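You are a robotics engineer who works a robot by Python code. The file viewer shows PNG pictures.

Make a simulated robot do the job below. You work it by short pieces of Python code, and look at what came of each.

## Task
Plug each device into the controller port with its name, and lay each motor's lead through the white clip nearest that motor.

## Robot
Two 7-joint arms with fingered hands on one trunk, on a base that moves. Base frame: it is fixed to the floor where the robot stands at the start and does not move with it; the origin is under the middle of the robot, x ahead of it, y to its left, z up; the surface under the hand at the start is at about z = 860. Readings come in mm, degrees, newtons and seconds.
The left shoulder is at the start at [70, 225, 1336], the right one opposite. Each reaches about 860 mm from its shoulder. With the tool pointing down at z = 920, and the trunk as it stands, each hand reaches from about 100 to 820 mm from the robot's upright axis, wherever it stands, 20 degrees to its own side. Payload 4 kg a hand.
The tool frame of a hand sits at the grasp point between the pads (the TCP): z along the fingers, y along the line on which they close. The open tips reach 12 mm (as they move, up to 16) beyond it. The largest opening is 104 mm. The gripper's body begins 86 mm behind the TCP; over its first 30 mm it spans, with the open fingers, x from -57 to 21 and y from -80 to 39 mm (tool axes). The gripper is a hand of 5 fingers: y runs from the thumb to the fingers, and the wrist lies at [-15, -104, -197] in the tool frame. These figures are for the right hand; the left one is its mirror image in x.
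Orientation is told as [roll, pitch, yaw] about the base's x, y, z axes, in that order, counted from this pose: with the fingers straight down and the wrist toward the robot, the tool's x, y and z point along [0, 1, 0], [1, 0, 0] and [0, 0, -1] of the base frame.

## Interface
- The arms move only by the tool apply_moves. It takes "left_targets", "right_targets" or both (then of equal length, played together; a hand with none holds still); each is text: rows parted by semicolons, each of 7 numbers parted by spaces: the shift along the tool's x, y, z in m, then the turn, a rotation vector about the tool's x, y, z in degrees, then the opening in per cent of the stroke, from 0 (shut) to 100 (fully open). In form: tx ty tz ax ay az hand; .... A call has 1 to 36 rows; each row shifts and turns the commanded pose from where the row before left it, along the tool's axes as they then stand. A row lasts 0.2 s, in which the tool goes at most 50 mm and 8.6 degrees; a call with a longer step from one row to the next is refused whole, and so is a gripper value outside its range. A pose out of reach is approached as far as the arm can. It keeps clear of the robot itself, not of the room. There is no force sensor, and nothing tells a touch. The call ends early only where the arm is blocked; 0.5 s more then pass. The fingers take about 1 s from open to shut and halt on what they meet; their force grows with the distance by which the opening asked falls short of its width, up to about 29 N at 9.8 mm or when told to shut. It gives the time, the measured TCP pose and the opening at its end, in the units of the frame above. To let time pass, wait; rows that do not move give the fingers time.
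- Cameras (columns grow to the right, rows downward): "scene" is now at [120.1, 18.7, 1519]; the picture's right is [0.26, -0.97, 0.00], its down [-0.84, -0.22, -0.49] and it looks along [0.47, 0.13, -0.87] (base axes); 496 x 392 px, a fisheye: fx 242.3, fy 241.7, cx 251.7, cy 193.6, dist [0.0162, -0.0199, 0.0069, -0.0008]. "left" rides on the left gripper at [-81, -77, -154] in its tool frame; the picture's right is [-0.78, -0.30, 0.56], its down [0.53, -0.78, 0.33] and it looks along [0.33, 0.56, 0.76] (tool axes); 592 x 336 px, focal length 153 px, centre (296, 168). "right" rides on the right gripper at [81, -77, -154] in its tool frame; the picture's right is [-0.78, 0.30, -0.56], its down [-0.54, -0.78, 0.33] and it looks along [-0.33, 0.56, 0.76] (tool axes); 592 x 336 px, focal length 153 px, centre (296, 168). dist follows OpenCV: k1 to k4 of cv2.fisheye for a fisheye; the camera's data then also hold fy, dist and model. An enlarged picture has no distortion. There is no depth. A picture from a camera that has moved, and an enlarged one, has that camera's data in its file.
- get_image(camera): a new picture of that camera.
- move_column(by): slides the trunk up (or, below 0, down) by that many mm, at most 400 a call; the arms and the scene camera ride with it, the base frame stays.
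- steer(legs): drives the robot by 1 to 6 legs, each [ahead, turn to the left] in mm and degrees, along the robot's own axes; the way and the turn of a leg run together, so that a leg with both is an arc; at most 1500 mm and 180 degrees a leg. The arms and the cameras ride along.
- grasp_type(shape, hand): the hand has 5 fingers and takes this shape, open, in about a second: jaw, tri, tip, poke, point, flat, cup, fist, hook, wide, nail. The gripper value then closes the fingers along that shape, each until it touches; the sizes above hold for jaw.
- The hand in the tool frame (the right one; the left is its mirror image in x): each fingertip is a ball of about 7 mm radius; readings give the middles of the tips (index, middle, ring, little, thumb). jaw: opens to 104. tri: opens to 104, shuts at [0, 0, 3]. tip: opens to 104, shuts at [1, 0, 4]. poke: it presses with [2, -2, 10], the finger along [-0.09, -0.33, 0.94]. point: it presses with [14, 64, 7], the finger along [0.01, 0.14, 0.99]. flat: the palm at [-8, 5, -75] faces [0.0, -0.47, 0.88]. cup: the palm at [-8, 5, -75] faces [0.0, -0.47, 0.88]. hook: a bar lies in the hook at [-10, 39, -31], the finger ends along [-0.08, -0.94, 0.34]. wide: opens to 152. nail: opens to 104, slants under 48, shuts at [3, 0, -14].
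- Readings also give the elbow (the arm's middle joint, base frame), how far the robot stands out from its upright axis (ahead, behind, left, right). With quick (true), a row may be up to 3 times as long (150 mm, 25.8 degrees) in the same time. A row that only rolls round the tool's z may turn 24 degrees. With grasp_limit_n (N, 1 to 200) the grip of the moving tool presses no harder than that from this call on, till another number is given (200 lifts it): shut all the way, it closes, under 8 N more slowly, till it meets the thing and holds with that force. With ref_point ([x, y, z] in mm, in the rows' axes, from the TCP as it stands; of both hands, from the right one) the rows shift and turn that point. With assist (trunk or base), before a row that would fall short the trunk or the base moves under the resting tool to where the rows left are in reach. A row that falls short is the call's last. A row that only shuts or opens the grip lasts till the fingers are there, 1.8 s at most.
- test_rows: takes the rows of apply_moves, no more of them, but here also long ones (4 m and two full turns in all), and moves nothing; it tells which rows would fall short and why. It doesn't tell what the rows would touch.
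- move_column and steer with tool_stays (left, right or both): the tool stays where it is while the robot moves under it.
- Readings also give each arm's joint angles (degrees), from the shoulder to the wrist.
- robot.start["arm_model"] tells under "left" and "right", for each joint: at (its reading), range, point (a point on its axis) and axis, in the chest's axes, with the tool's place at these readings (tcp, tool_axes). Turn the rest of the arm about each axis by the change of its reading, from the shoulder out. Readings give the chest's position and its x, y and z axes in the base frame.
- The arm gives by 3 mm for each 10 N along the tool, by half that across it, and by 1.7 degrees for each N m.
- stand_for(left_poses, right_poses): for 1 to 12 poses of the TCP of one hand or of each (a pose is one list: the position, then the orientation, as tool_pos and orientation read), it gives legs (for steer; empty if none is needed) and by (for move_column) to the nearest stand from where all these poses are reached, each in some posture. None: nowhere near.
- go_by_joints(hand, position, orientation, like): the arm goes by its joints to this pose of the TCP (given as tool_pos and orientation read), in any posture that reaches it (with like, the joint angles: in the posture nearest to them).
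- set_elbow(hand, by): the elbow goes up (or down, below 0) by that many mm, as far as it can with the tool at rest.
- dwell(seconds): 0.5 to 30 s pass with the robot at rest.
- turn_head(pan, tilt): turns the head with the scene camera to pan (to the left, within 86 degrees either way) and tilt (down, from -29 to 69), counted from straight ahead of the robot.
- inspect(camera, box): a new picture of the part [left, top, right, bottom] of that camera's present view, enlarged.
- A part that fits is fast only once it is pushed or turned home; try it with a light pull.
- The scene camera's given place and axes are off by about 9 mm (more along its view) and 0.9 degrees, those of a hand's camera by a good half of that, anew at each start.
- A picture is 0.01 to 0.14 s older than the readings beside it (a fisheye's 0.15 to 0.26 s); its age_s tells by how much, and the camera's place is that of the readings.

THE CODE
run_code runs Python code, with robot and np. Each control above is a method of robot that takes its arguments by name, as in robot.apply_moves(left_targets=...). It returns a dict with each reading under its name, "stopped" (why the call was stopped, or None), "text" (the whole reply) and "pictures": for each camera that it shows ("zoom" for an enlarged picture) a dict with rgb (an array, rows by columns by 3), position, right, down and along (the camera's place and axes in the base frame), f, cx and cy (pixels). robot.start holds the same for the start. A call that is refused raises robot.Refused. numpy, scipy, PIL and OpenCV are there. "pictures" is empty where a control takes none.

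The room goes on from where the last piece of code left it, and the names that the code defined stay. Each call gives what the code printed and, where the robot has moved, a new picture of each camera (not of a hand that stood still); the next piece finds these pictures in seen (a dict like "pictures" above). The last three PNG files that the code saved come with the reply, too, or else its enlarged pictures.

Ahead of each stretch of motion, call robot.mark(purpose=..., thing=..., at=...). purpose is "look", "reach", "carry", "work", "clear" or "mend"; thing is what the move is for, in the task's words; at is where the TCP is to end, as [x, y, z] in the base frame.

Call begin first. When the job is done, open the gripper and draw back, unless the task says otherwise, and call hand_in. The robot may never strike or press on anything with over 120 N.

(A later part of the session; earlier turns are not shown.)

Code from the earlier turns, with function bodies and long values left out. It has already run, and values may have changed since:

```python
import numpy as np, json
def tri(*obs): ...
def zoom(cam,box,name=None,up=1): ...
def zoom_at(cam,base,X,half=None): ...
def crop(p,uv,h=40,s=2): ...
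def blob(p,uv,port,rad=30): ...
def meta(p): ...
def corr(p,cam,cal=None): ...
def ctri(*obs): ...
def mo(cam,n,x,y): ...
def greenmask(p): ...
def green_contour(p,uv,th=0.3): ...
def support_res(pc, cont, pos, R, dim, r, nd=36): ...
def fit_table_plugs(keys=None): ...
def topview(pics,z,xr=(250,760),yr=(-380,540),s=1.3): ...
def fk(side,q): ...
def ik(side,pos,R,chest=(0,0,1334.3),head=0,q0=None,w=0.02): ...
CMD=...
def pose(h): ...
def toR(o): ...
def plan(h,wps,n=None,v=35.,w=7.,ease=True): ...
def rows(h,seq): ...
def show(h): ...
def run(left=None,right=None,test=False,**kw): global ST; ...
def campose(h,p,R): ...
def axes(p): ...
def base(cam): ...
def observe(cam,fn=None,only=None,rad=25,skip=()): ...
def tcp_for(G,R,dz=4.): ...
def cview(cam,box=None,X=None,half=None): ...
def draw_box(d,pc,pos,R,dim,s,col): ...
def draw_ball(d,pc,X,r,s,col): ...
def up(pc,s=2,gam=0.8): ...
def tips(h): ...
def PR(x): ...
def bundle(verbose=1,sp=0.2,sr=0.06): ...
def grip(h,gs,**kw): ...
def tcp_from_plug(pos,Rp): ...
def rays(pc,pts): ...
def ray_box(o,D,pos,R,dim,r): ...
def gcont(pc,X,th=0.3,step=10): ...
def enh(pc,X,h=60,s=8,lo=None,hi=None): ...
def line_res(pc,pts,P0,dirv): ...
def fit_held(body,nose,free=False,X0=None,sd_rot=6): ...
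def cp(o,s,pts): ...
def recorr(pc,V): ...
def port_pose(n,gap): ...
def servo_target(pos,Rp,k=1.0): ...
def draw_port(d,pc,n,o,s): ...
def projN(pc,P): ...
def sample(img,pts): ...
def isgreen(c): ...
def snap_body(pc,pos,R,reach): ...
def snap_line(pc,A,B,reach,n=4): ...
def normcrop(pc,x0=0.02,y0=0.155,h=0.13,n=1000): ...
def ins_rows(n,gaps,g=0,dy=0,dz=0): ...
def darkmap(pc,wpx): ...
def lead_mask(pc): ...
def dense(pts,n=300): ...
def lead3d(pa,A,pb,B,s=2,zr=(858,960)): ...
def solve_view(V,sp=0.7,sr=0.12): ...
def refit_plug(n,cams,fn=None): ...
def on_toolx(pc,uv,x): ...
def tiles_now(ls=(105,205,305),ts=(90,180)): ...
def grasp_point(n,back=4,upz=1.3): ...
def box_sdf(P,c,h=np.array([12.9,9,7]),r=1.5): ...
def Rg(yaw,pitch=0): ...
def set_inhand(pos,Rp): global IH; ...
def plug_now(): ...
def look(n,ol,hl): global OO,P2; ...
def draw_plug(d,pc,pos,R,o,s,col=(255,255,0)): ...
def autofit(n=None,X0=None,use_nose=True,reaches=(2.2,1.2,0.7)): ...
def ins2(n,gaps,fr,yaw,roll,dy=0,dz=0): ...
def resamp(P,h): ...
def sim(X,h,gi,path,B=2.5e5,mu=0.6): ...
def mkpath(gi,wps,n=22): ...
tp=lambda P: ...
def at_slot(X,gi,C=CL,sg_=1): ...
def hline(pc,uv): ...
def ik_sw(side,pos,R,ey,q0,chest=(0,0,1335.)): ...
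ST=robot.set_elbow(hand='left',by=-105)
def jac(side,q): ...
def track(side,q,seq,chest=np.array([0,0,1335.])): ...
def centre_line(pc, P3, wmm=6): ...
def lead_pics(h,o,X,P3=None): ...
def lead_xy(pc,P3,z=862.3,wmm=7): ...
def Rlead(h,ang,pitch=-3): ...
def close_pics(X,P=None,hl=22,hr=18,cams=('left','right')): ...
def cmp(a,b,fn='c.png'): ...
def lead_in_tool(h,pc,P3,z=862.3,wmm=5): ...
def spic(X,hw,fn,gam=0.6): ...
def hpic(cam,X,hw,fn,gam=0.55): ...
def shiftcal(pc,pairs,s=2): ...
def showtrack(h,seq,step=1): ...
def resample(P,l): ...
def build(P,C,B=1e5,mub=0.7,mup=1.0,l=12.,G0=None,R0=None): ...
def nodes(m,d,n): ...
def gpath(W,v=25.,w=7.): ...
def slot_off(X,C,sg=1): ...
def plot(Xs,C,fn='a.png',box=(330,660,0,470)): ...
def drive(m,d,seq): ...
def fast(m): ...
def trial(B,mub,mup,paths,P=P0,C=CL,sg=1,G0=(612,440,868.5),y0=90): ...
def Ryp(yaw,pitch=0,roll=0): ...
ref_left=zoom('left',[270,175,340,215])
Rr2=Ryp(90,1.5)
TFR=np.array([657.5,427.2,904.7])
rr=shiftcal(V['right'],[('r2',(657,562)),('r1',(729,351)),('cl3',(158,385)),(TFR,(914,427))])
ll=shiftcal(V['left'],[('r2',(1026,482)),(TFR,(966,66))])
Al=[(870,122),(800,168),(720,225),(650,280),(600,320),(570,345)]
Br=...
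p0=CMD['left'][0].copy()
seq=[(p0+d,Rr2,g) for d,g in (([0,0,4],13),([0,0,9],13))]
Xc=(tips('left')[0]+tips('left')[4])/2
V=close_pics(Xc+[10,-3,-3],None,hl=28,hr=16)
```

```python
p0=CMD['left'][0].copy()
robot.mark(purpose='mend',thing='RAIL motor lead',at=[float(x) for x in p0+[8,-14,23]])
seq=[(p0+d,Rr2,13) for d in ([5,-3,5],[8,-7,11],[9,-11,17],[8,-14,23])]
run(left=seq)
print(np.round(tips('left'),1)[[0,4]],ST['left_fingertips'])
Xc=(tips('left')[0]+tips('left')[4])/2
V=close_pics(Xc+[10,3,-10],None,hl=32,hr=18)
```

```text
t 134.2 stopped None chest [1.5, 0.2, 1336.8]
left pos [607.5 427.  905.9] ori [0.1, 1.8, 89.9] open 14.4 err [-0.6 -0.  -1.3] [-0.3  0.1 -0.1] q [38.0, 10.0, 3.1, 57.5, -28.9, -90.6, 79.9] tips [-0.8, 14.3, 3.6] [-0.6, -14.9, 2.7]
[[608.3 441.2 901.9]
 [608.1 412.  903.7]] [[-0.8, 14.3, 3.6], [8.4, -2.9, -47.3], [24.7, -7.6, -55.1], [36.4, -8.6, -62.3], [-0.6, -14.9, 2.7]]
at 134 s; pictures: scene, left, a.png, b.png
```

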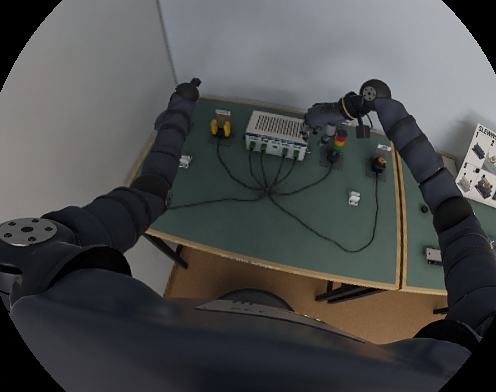

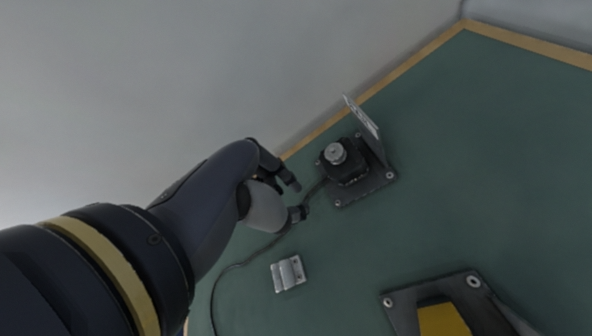

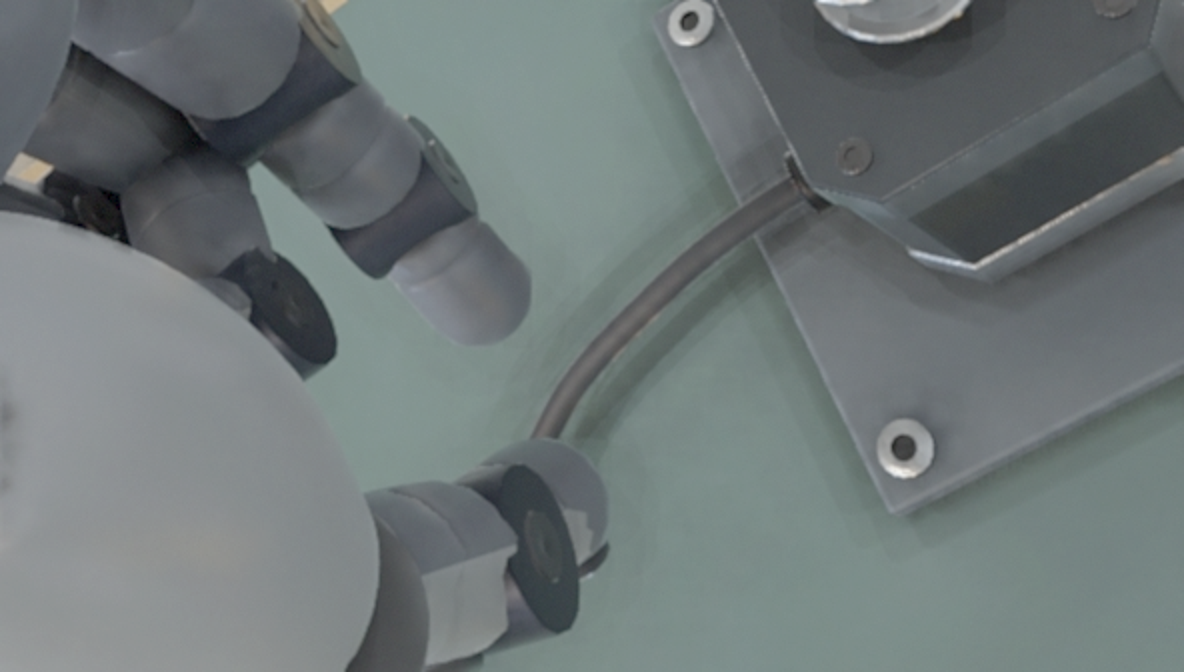

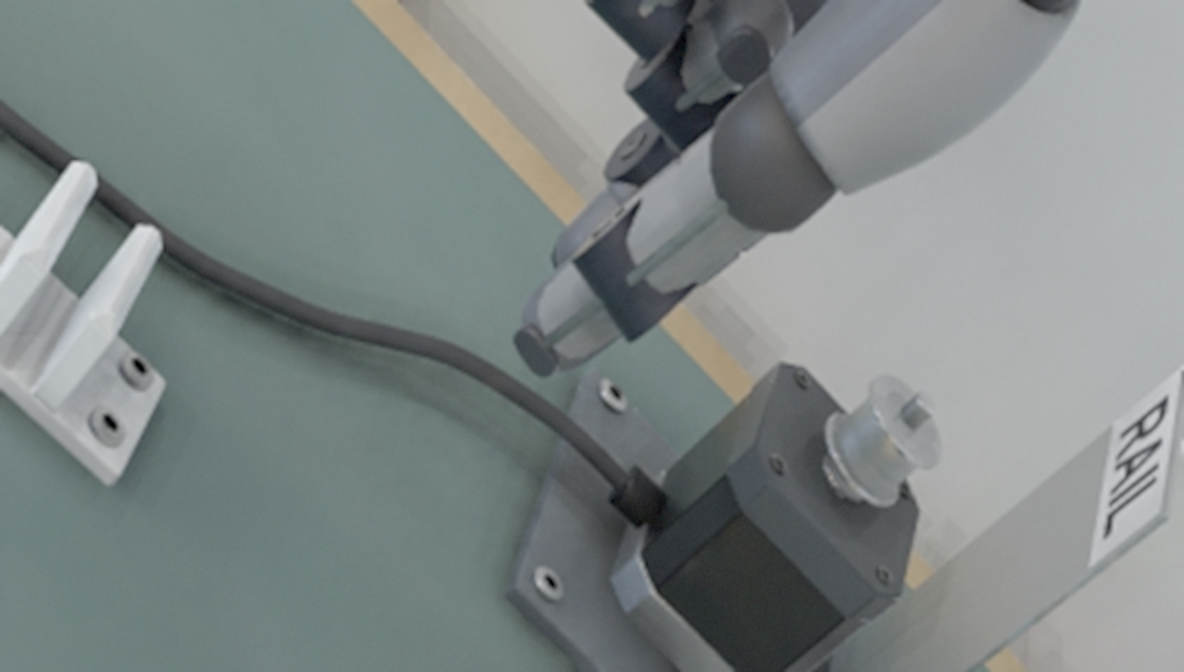

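```python
rr=shiftcal(V['right'],[('r2',(548,582)),('r1',(613,394)),('cl3',(107,425)),(TFR,(777,464))])
ll=shiftcal(V['left'],[('r2',(905,447)),('r1',(690,22)),(TFR,(854,156))])
Al=[(790,190),(750,216),(710,248),(670,284),(630,323),(595,360),(565,398),(548,430)]
Br=[(622,483),(595,453),(565,425),(530,402),(490,376),(450,355),(410,342),(360,331),(310,315),(260,293),(210,270),(160,238),(100,192),(50,155),(0,115)]
L3=lead3d(ll,Al,rr,Br,zr=(860,895));print(np.round(L3,1))
pw=hpic('left',np.array([540,420,865.]),60,'c.png')
sp=spic(np.array([480,400,863.]),60,'b.png')
```

```text
shift [[-5.7, -0.7], [-5.0, -0.8], [-6.2, -0.2], [-4.7, -0.7]]
shift [[0.8, -2.1], [0.6, -2.9], [0.7, -3.5]]
[[642.1 442.3 872.8   0.2]
 [635.8 441.9 873.    0.2]
 [629.1 440.8 873.5   0.2]
 [621.8 439.5 873.    0.4]
 [613.9 438.2 871.8   0.3]
 [606.7 436.5 871.    0.3]
 [599.8 434.6 869.5   0.2]
 [595.2 432.2 868.5   0.2]]
at 134 s; pictures: c.png, b.png
```

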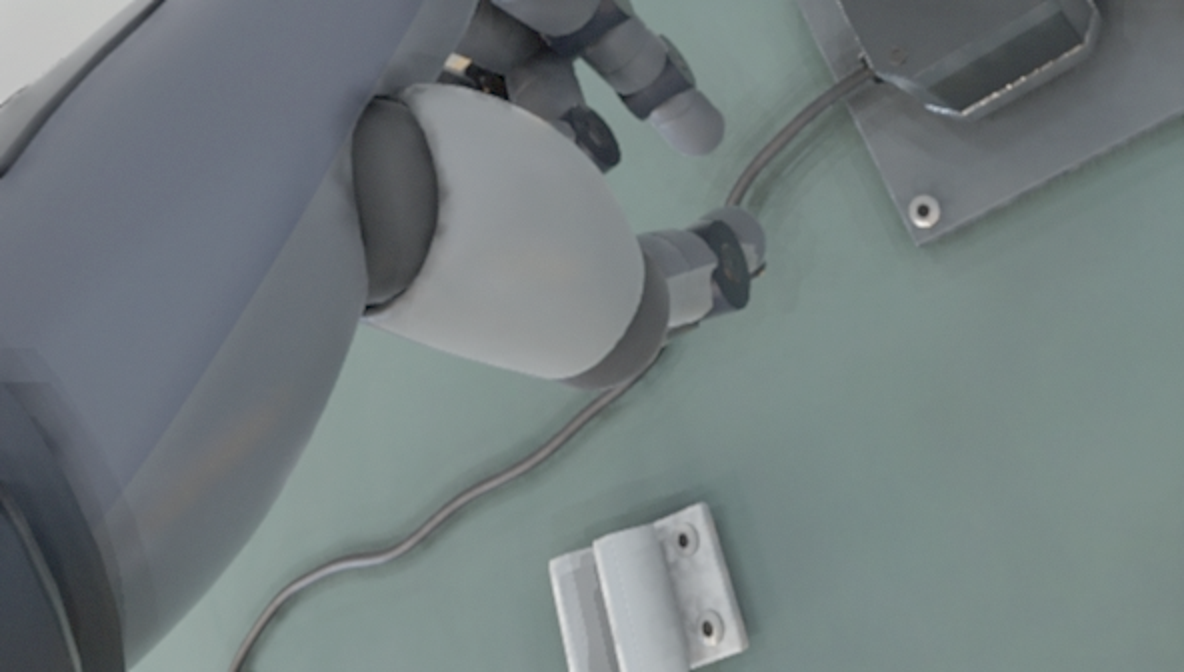

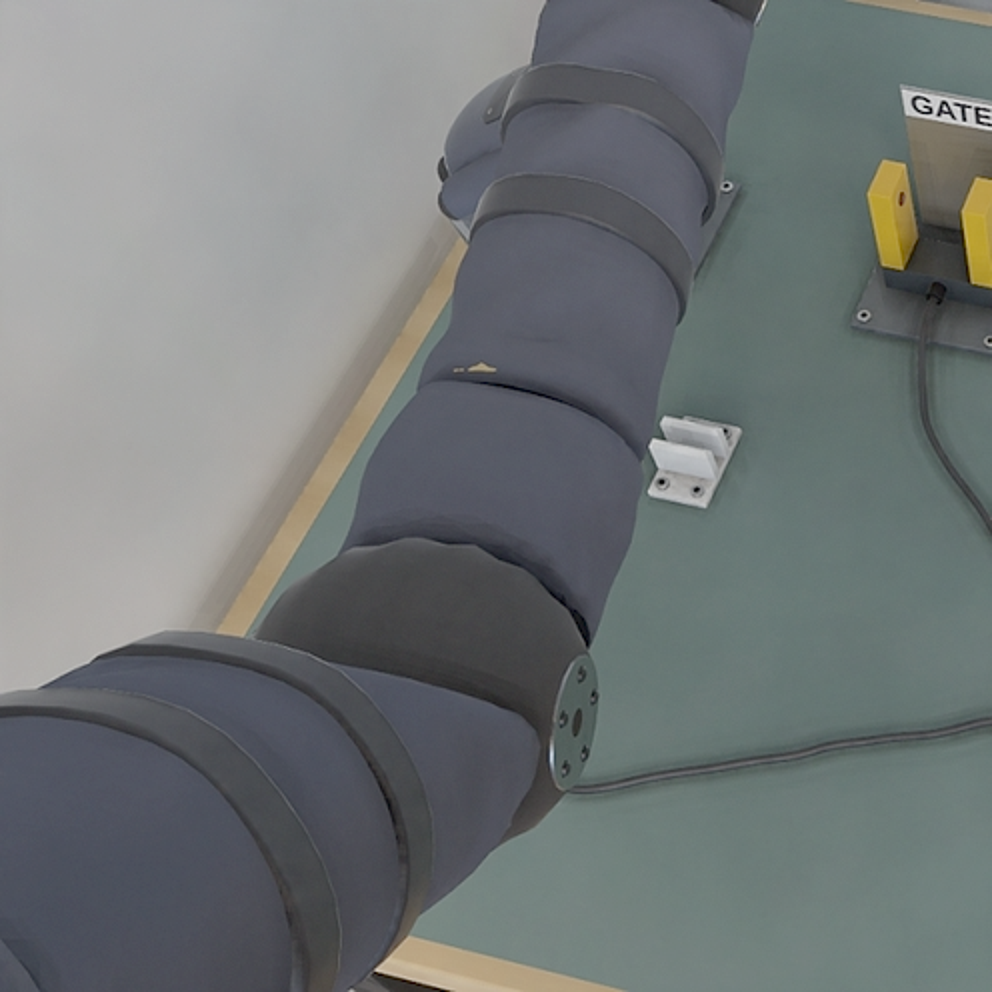

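```python
Rr3=Ryp(94,2)
Pq=np.array([626.6,440.9,873.9])
seq=plan('left',[([621,438,894],Rr3,8.5),(Pq+[-0.5,0,7],Rr3,8.5),(Pq,Rr3,8.5)],v=12,w=7)
seq=[(a,b,8.5) for a,b,c in seq]
robot.mark(purpose='mend',thing='RAIL motor lead',at=[float(x) for x in Pq])
run(left=seq)
print(np.round(tips('left'),1)[[0,4]],ST['left_fingertips'])
Xc=(tips('left')[0]+tips('left')[4])/2
V=close_pics(Xc+[0,-3,0],None,hl=24,hr=12)
now_left=zoom('left',[270,175,340,215]);cmp(ref_left,now_left)
```

```text
t 135.9 stopped None chest [0.3, 0.1, 1336.0]
left pos [626.8 441.1 872. ] ori [0.1, 1.8, 93.8] open 10.8 err [ 0.2  0.2 -1.9] [ 0.19  0.11 -0.2 ] q [45.9, 10.4, 3.2, 37.4, -30.5, -81.6, 88.2] tips [-1.7, 11.3, 4.6] [-0.4, -13.4, 3.2]
[[627.7 452.3 867. ]
 [628.1 427.7 869.2]] [[-1.7, 11.3, 4.6], [9.4, -4.3, -47.3], [24.7, -7.6, -55.1], [35.4, -7.9, -61.1], [-0.4, -13.4, 3.2]]
at 136 s; pictures: scene, left, a.png, b.png, c.png
```

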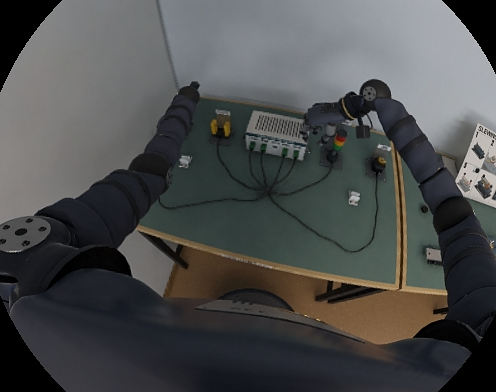

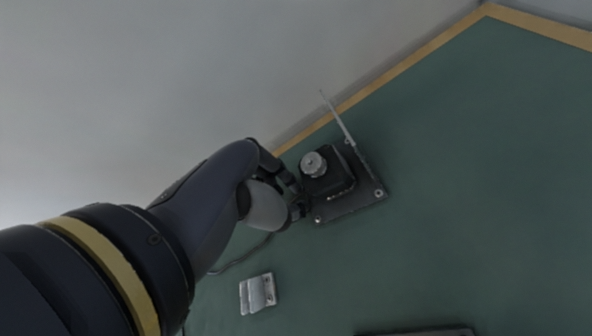

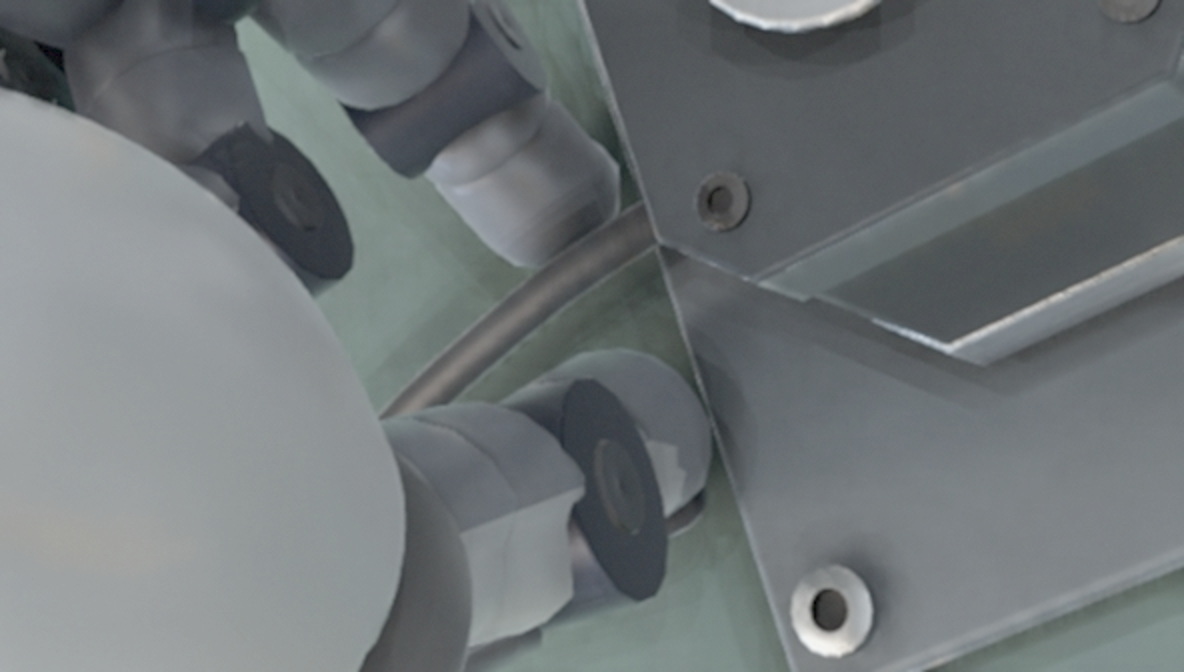

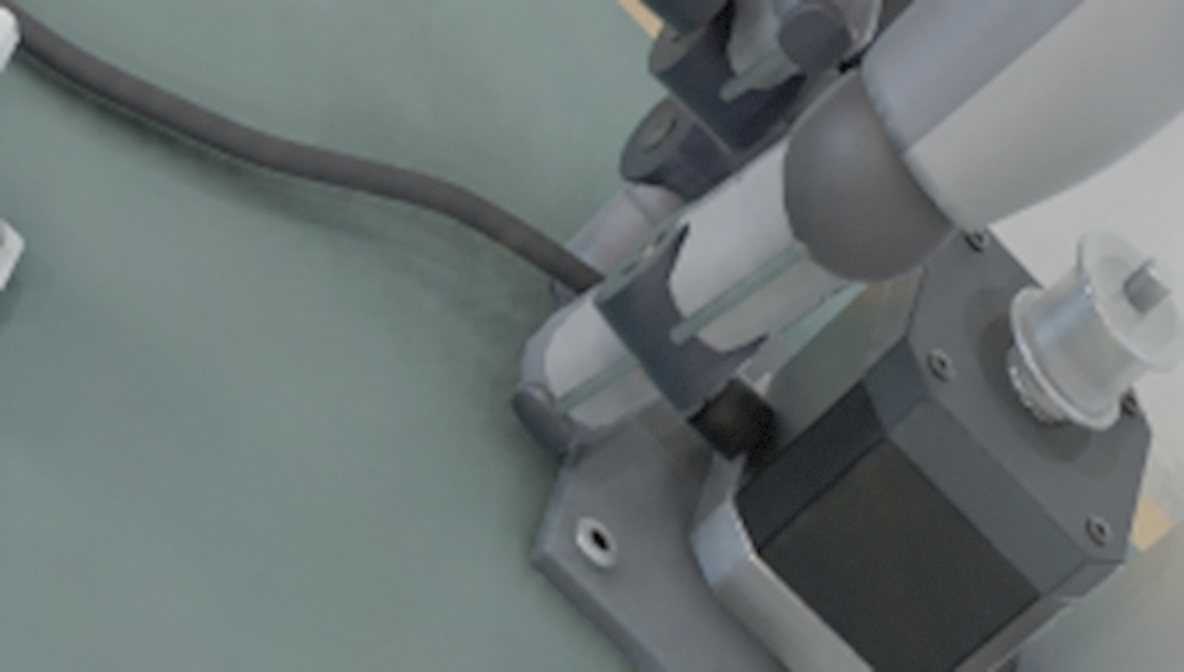

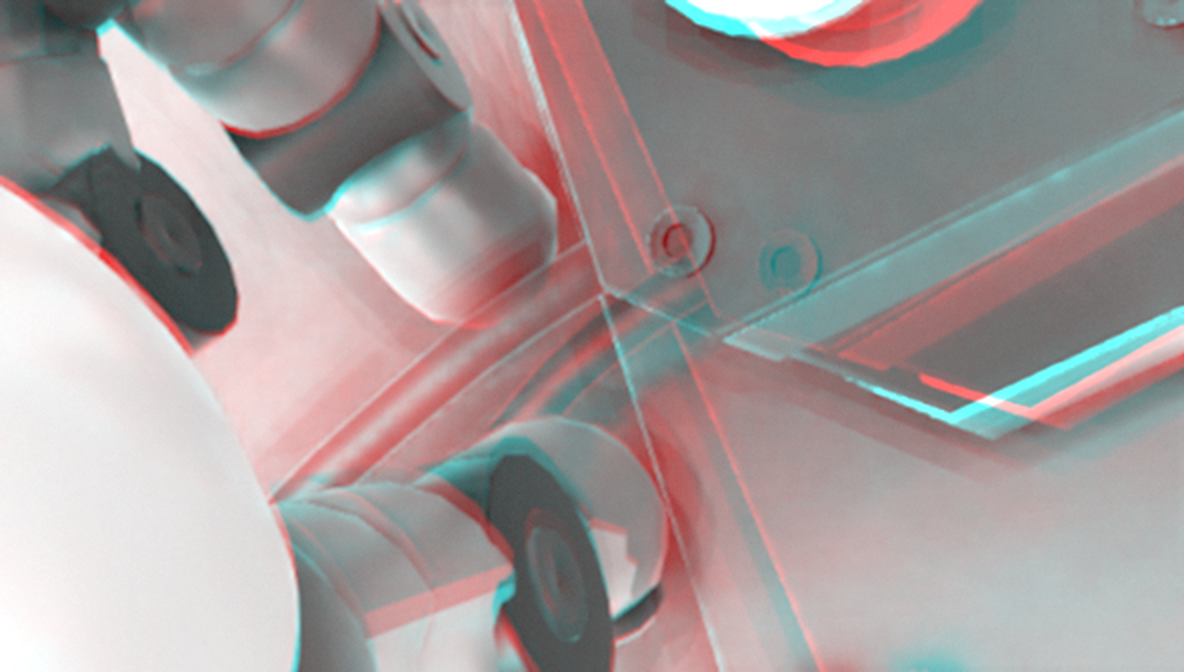

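```python
GR=2.8
Pq=Pq+[-0.8,0,1.0]
run(left=[(Pq,Rr3,8.5),(Pq,Rr3,GR)])
print(np.round(tips('left'),1)[[0,4]],ST['left_fingertips'])
Xc=(tips('left')[0]+tips('left')[4])/2
V=close_pics(Xc+[0,-3,0],None,hl=24,hr=12)
now_left=zoom('left',[270,175,340,215]);cmp(ref_left,now_left)
```

```text
t 136.9 stopped None chest [0.7, 0.4, 1335.9]
left pos [626.  439.9 871.3] ori [0.2, 1.7, 93.9] open 6.1 err [ 0.2 -1.  -3.6] [ 0.29  0.22 -0.11] q [45.7, 10.4, 3.2, 37.9, -30.5, -81.8, 88.1] tips [-1.0, 9.5, 3.8] [0.1, -9.8, 3.1]
[[626.3 449.3 867.2]
 [626.6 430.  868.5]] [[-1.0, 9.5, 3.8], [9.0, -4.5, -49.1], [25.6, -7.5, -56.8], [37.2, -8.3, -62.5], [0.1, -9.8, 3.1]]
at 137 s; pictures: scene, left, a.png, b.png, c.png
```

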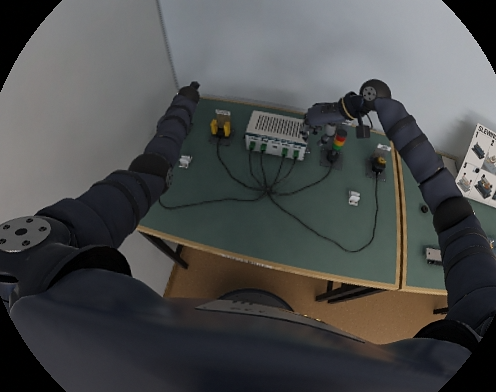

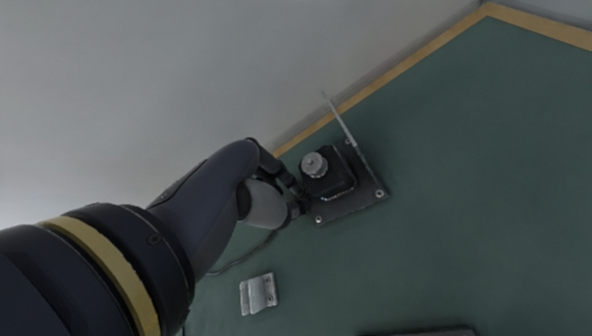

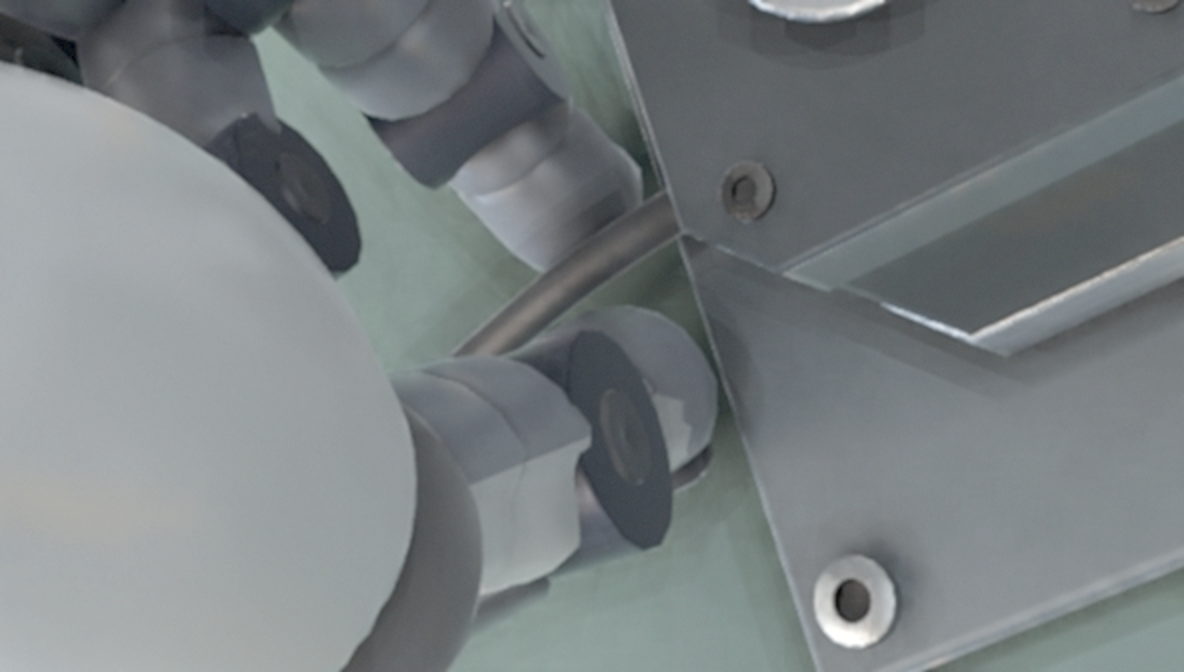

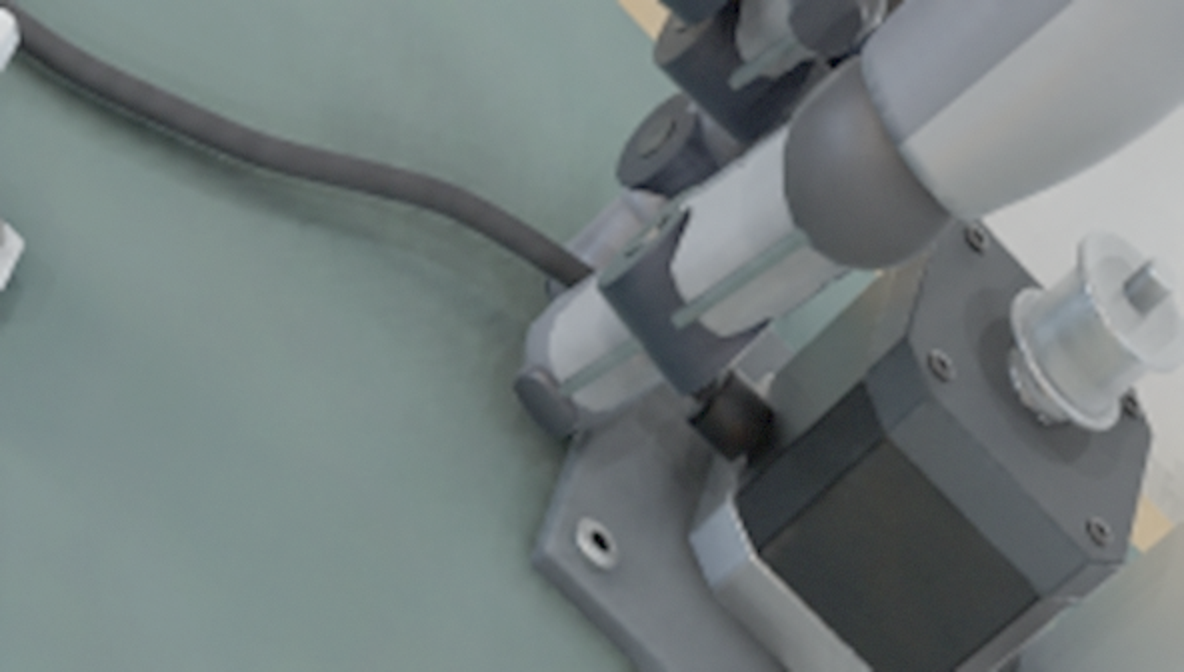

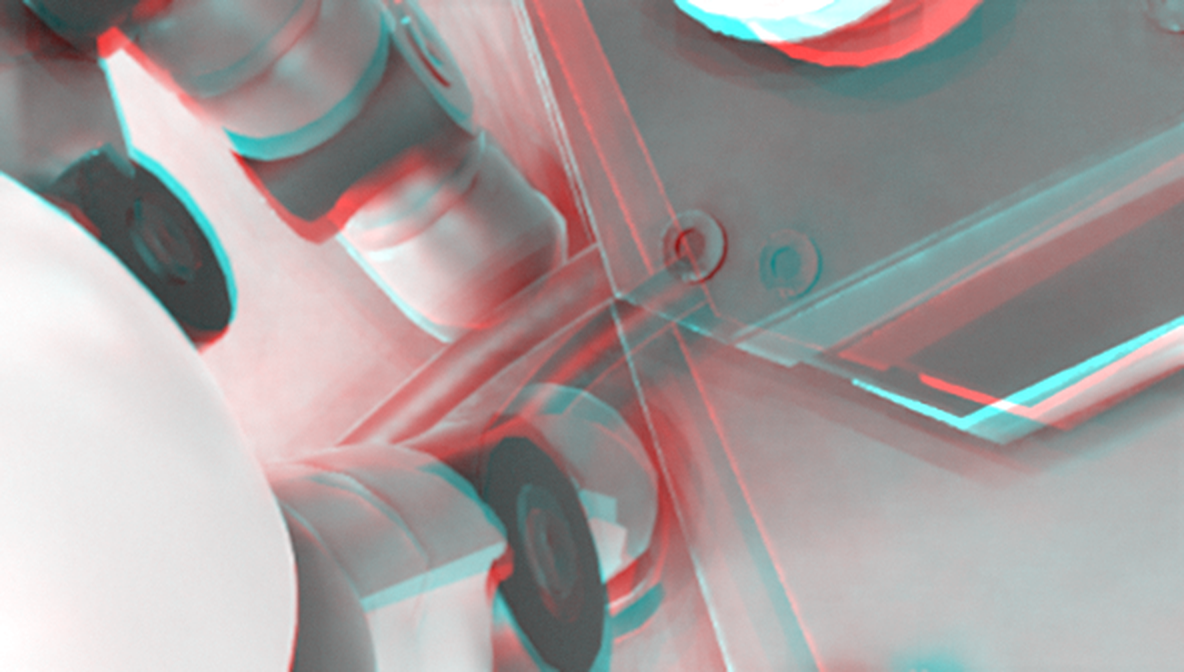

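```python
grip('left',[GR,GR],grasp_limit_n=2)
print(np.round(tips('left'),1)[[0,4]],ST['left_fingertips'])
V=close_pics(Xc+[0,-3,0],None,hl=24,hr=12)
prev=now_left;now_left=zoom('left',[270,175,340,215]);cmp(prev,now_left)
```

```text
t 137.8 stopped None chest [0.5, 0.1, 1336.0]
left pos [626.5 439.3 873.1] ori [0.2, 1.7, 94.0] open 2.2 err [ 0.7 -1.6 -1.8] [ 0.29  0.22 -0.01] q [45.7, 10.4, 3.2, 37.9, -30.5, -81.9, 88.0] tips [-1.0, 9.5, 3.8] [-0.1, -9.6, 3.6]
[[626.8 448.7 869. ]
 [627.3 429.6 869.8]] [[-1.0, 9.5, 3.8], [9.0, -3.9, -47.9], [25.2, -6.3, -56.1], [36.3, -8.3, -62.2], [-0.1, -9.6, 3.6]]
at 138 s; pictures: scene, left, a.png, b.png, c.png
```

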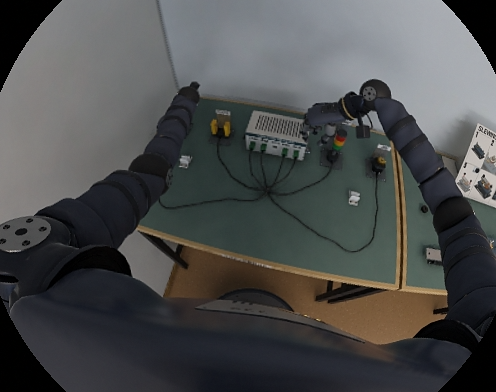

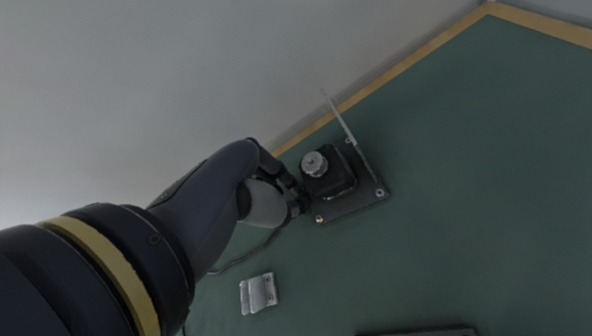

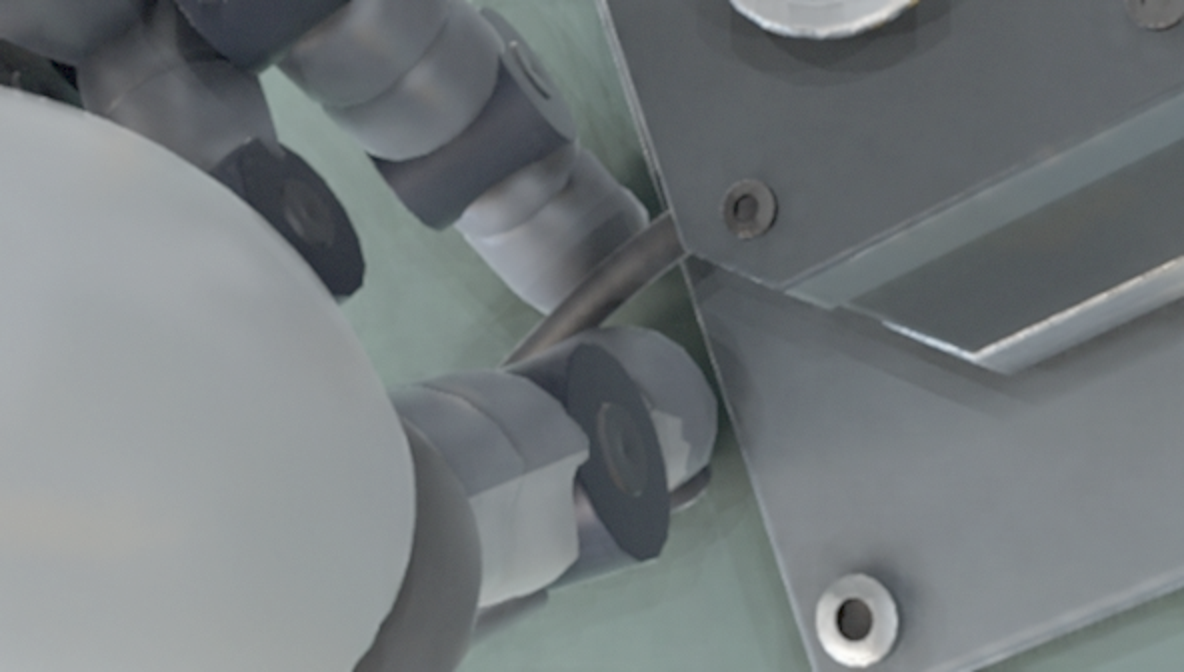

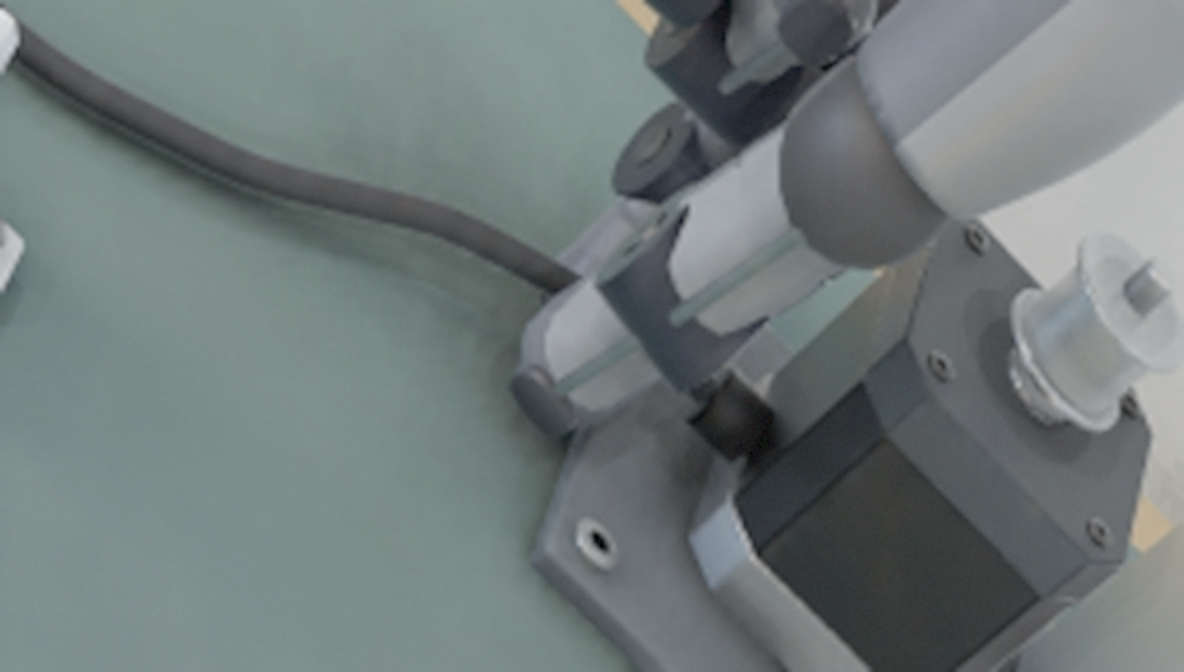

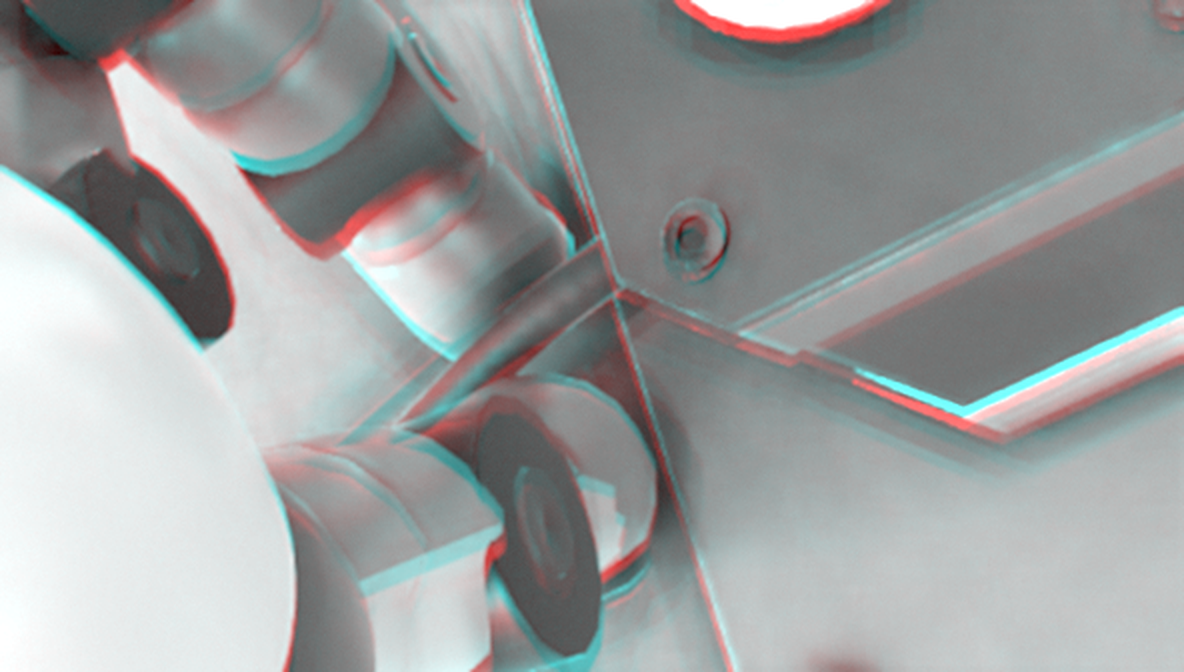

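```python
p0=CMD['left'][0].copy()
robot.mark(purpose='carry',thing='RAIL motor lead',at=[float(x) for x in p0+[-35,-5,5]])
seq=[(p0+d,Rr3,GR) for d in ([-4,0,0.5],[-13,-1.3,1.5],[-25,-3.3,3],[-35,-5,5])]
run(left=seq)
print(np.round(tips('left'),1)[[0,4]],ST['left_fingertips'])
Xc=(tips('left')[0]+tips('left')[4])/2
V=close_pics(Xc+[10,-3,0],None,hl=28,hr=16)
prev=now_left;now_left=zoom('left',[270,175,340,215]);cmp(prev,now_left)
```

```text
t 139.0 stopped None chest [0.6, 0.4, 1336.0]
left pos [591.1 434.8 877.3] ori [0.3, 1.9, 93.8] open 5.3 err [ 0.3 -1.1 -2.6] [ 0.08  0.31 -0.21] q [36.0, 10.1, 4.5, 55.5, -29.5, -88.9, 84.0] tips [-1.0, 7.8, 3.9] [-0.1, -9.6, 3.6]
[[591.6 442.5 873.1]
 [591.8 425.1 874. ]] [[-1.0, 7.8, 3.9], [9.3, -4.1, -47.0], [25.2, -6.3, -56.1], [36.3, -8.3, -62.2], [-0.1, -9.6, 3.6]]
at 139 s; pictures: scene, left, a.png, b.png, c.png
```

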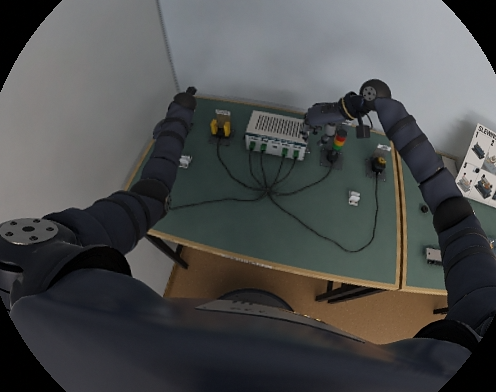

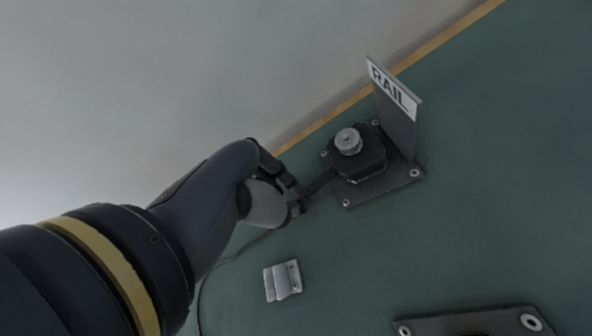

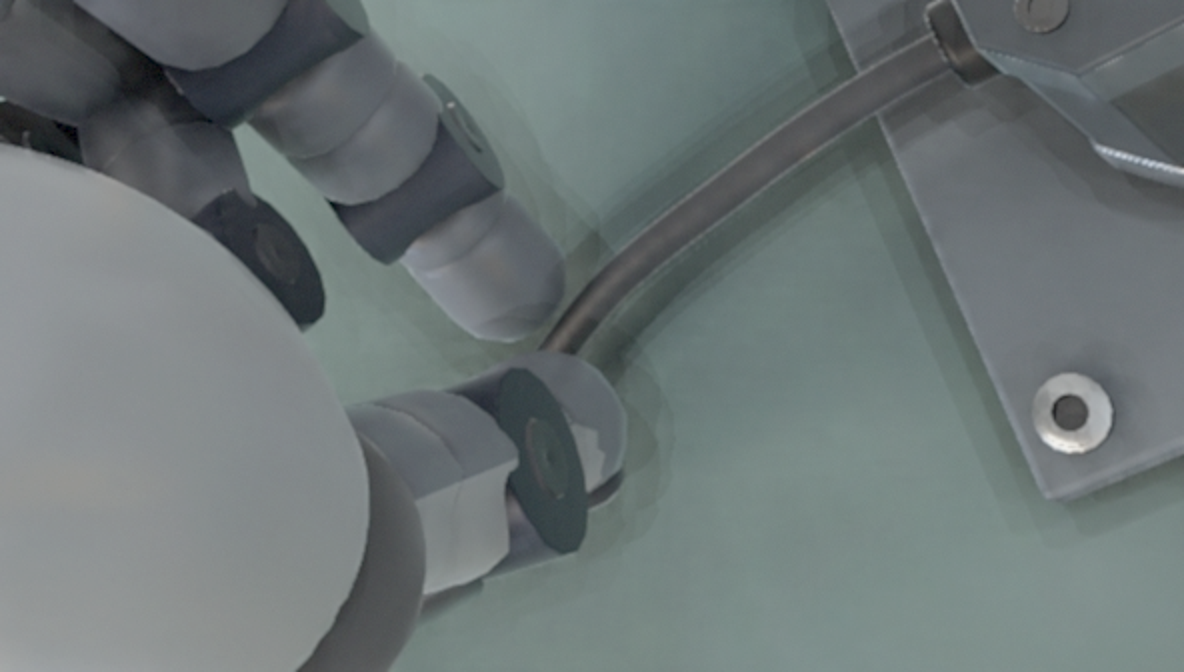

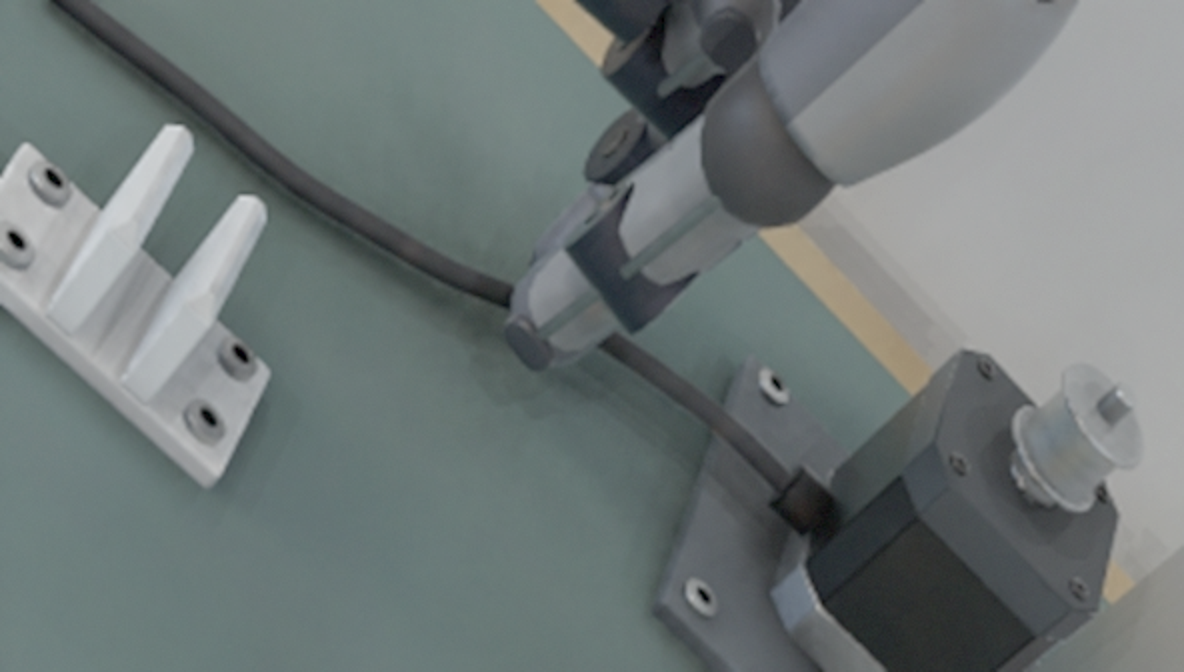

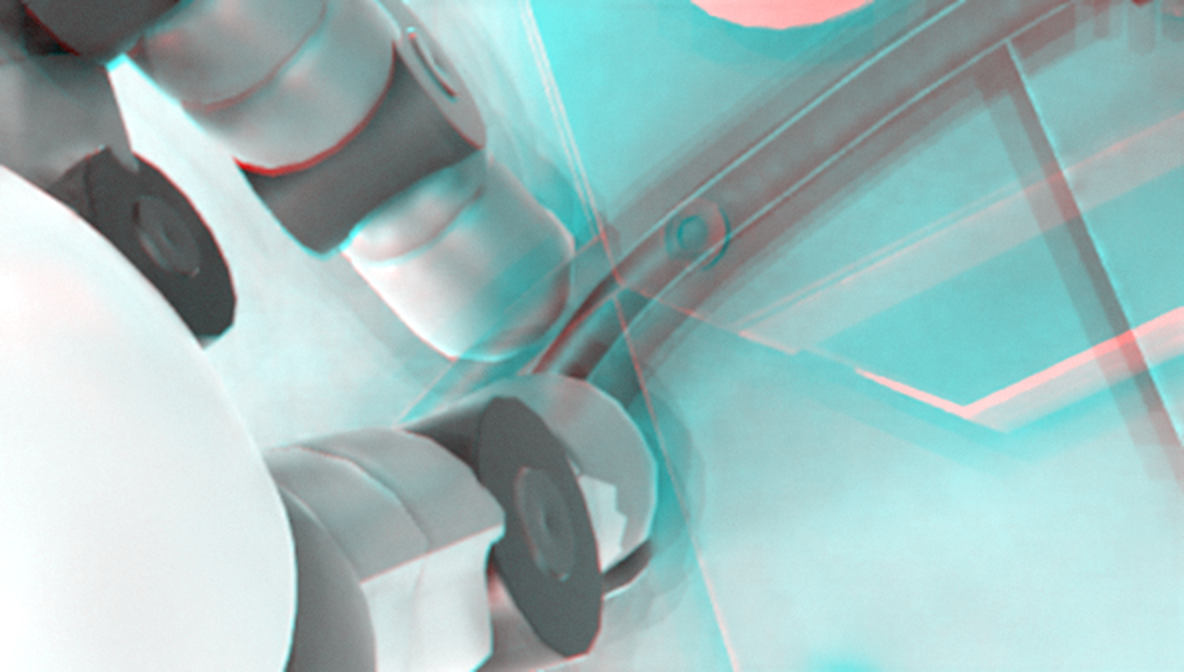

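```python
Rr3=Ryp(90,1.5)
Pq=np.array([626.2,448.5,873.9])
seq=[(np.array(p,float),R,8) for p,R in (([594,436.3,877.5],Ryp(94,2)),([603,437.6,874.5],Ryp(93,1.8)),([612,440,873.9],Ryp(92,1.6)),([618,443.5,873.9],Ryp(91,1.5)),([622.5,446.5,873.9],Rr3),(Pq,Rr3))]
robot.mark(purpose='mend',thing='RAIL motor lead',at=[float(x) for x in Pq])
run(left=seq)
print(np.round(tips('left'),1)[[0,4]],ST['left_fingertips'])
Xc=(tips('left')[0]+tips('left')[4])/2
V=close_pics(Xc+[0,-8,0],None,hl=26,hr=12)
prev=now_left;now_left=zoom('left',[270,175,340,215]);cmp(ref_left,now_left)
```

```text
t 140.6 stopped None chest [0.1, -0.3, 1336.0]
left pos [625.8 446.8 873.1] ori [0.2, 1.5, 90.1] open 6.5 err [-0.4 -1.7 -0.8] [-0.    0.2   0.09] q [44.0, 11.3, 3.1, 40.4, -29.5, -80.2, 84.1] tips [-1.2, 9.4, 4.1] [-0.9, -12.5, 2.8]
[[627.  456.1 868.8]
 [626.7 434.2 870.6]] [[-1.2, 9.4, 4.1], [8.8, -3.5, -47.7], [25.2, -6.3, -56.1], [36.3, -8.3, -62.2], [-0.9, -12.5, 2.8]]
at 141 s; pictures: scene, left, a.png, b.png, c.png
```

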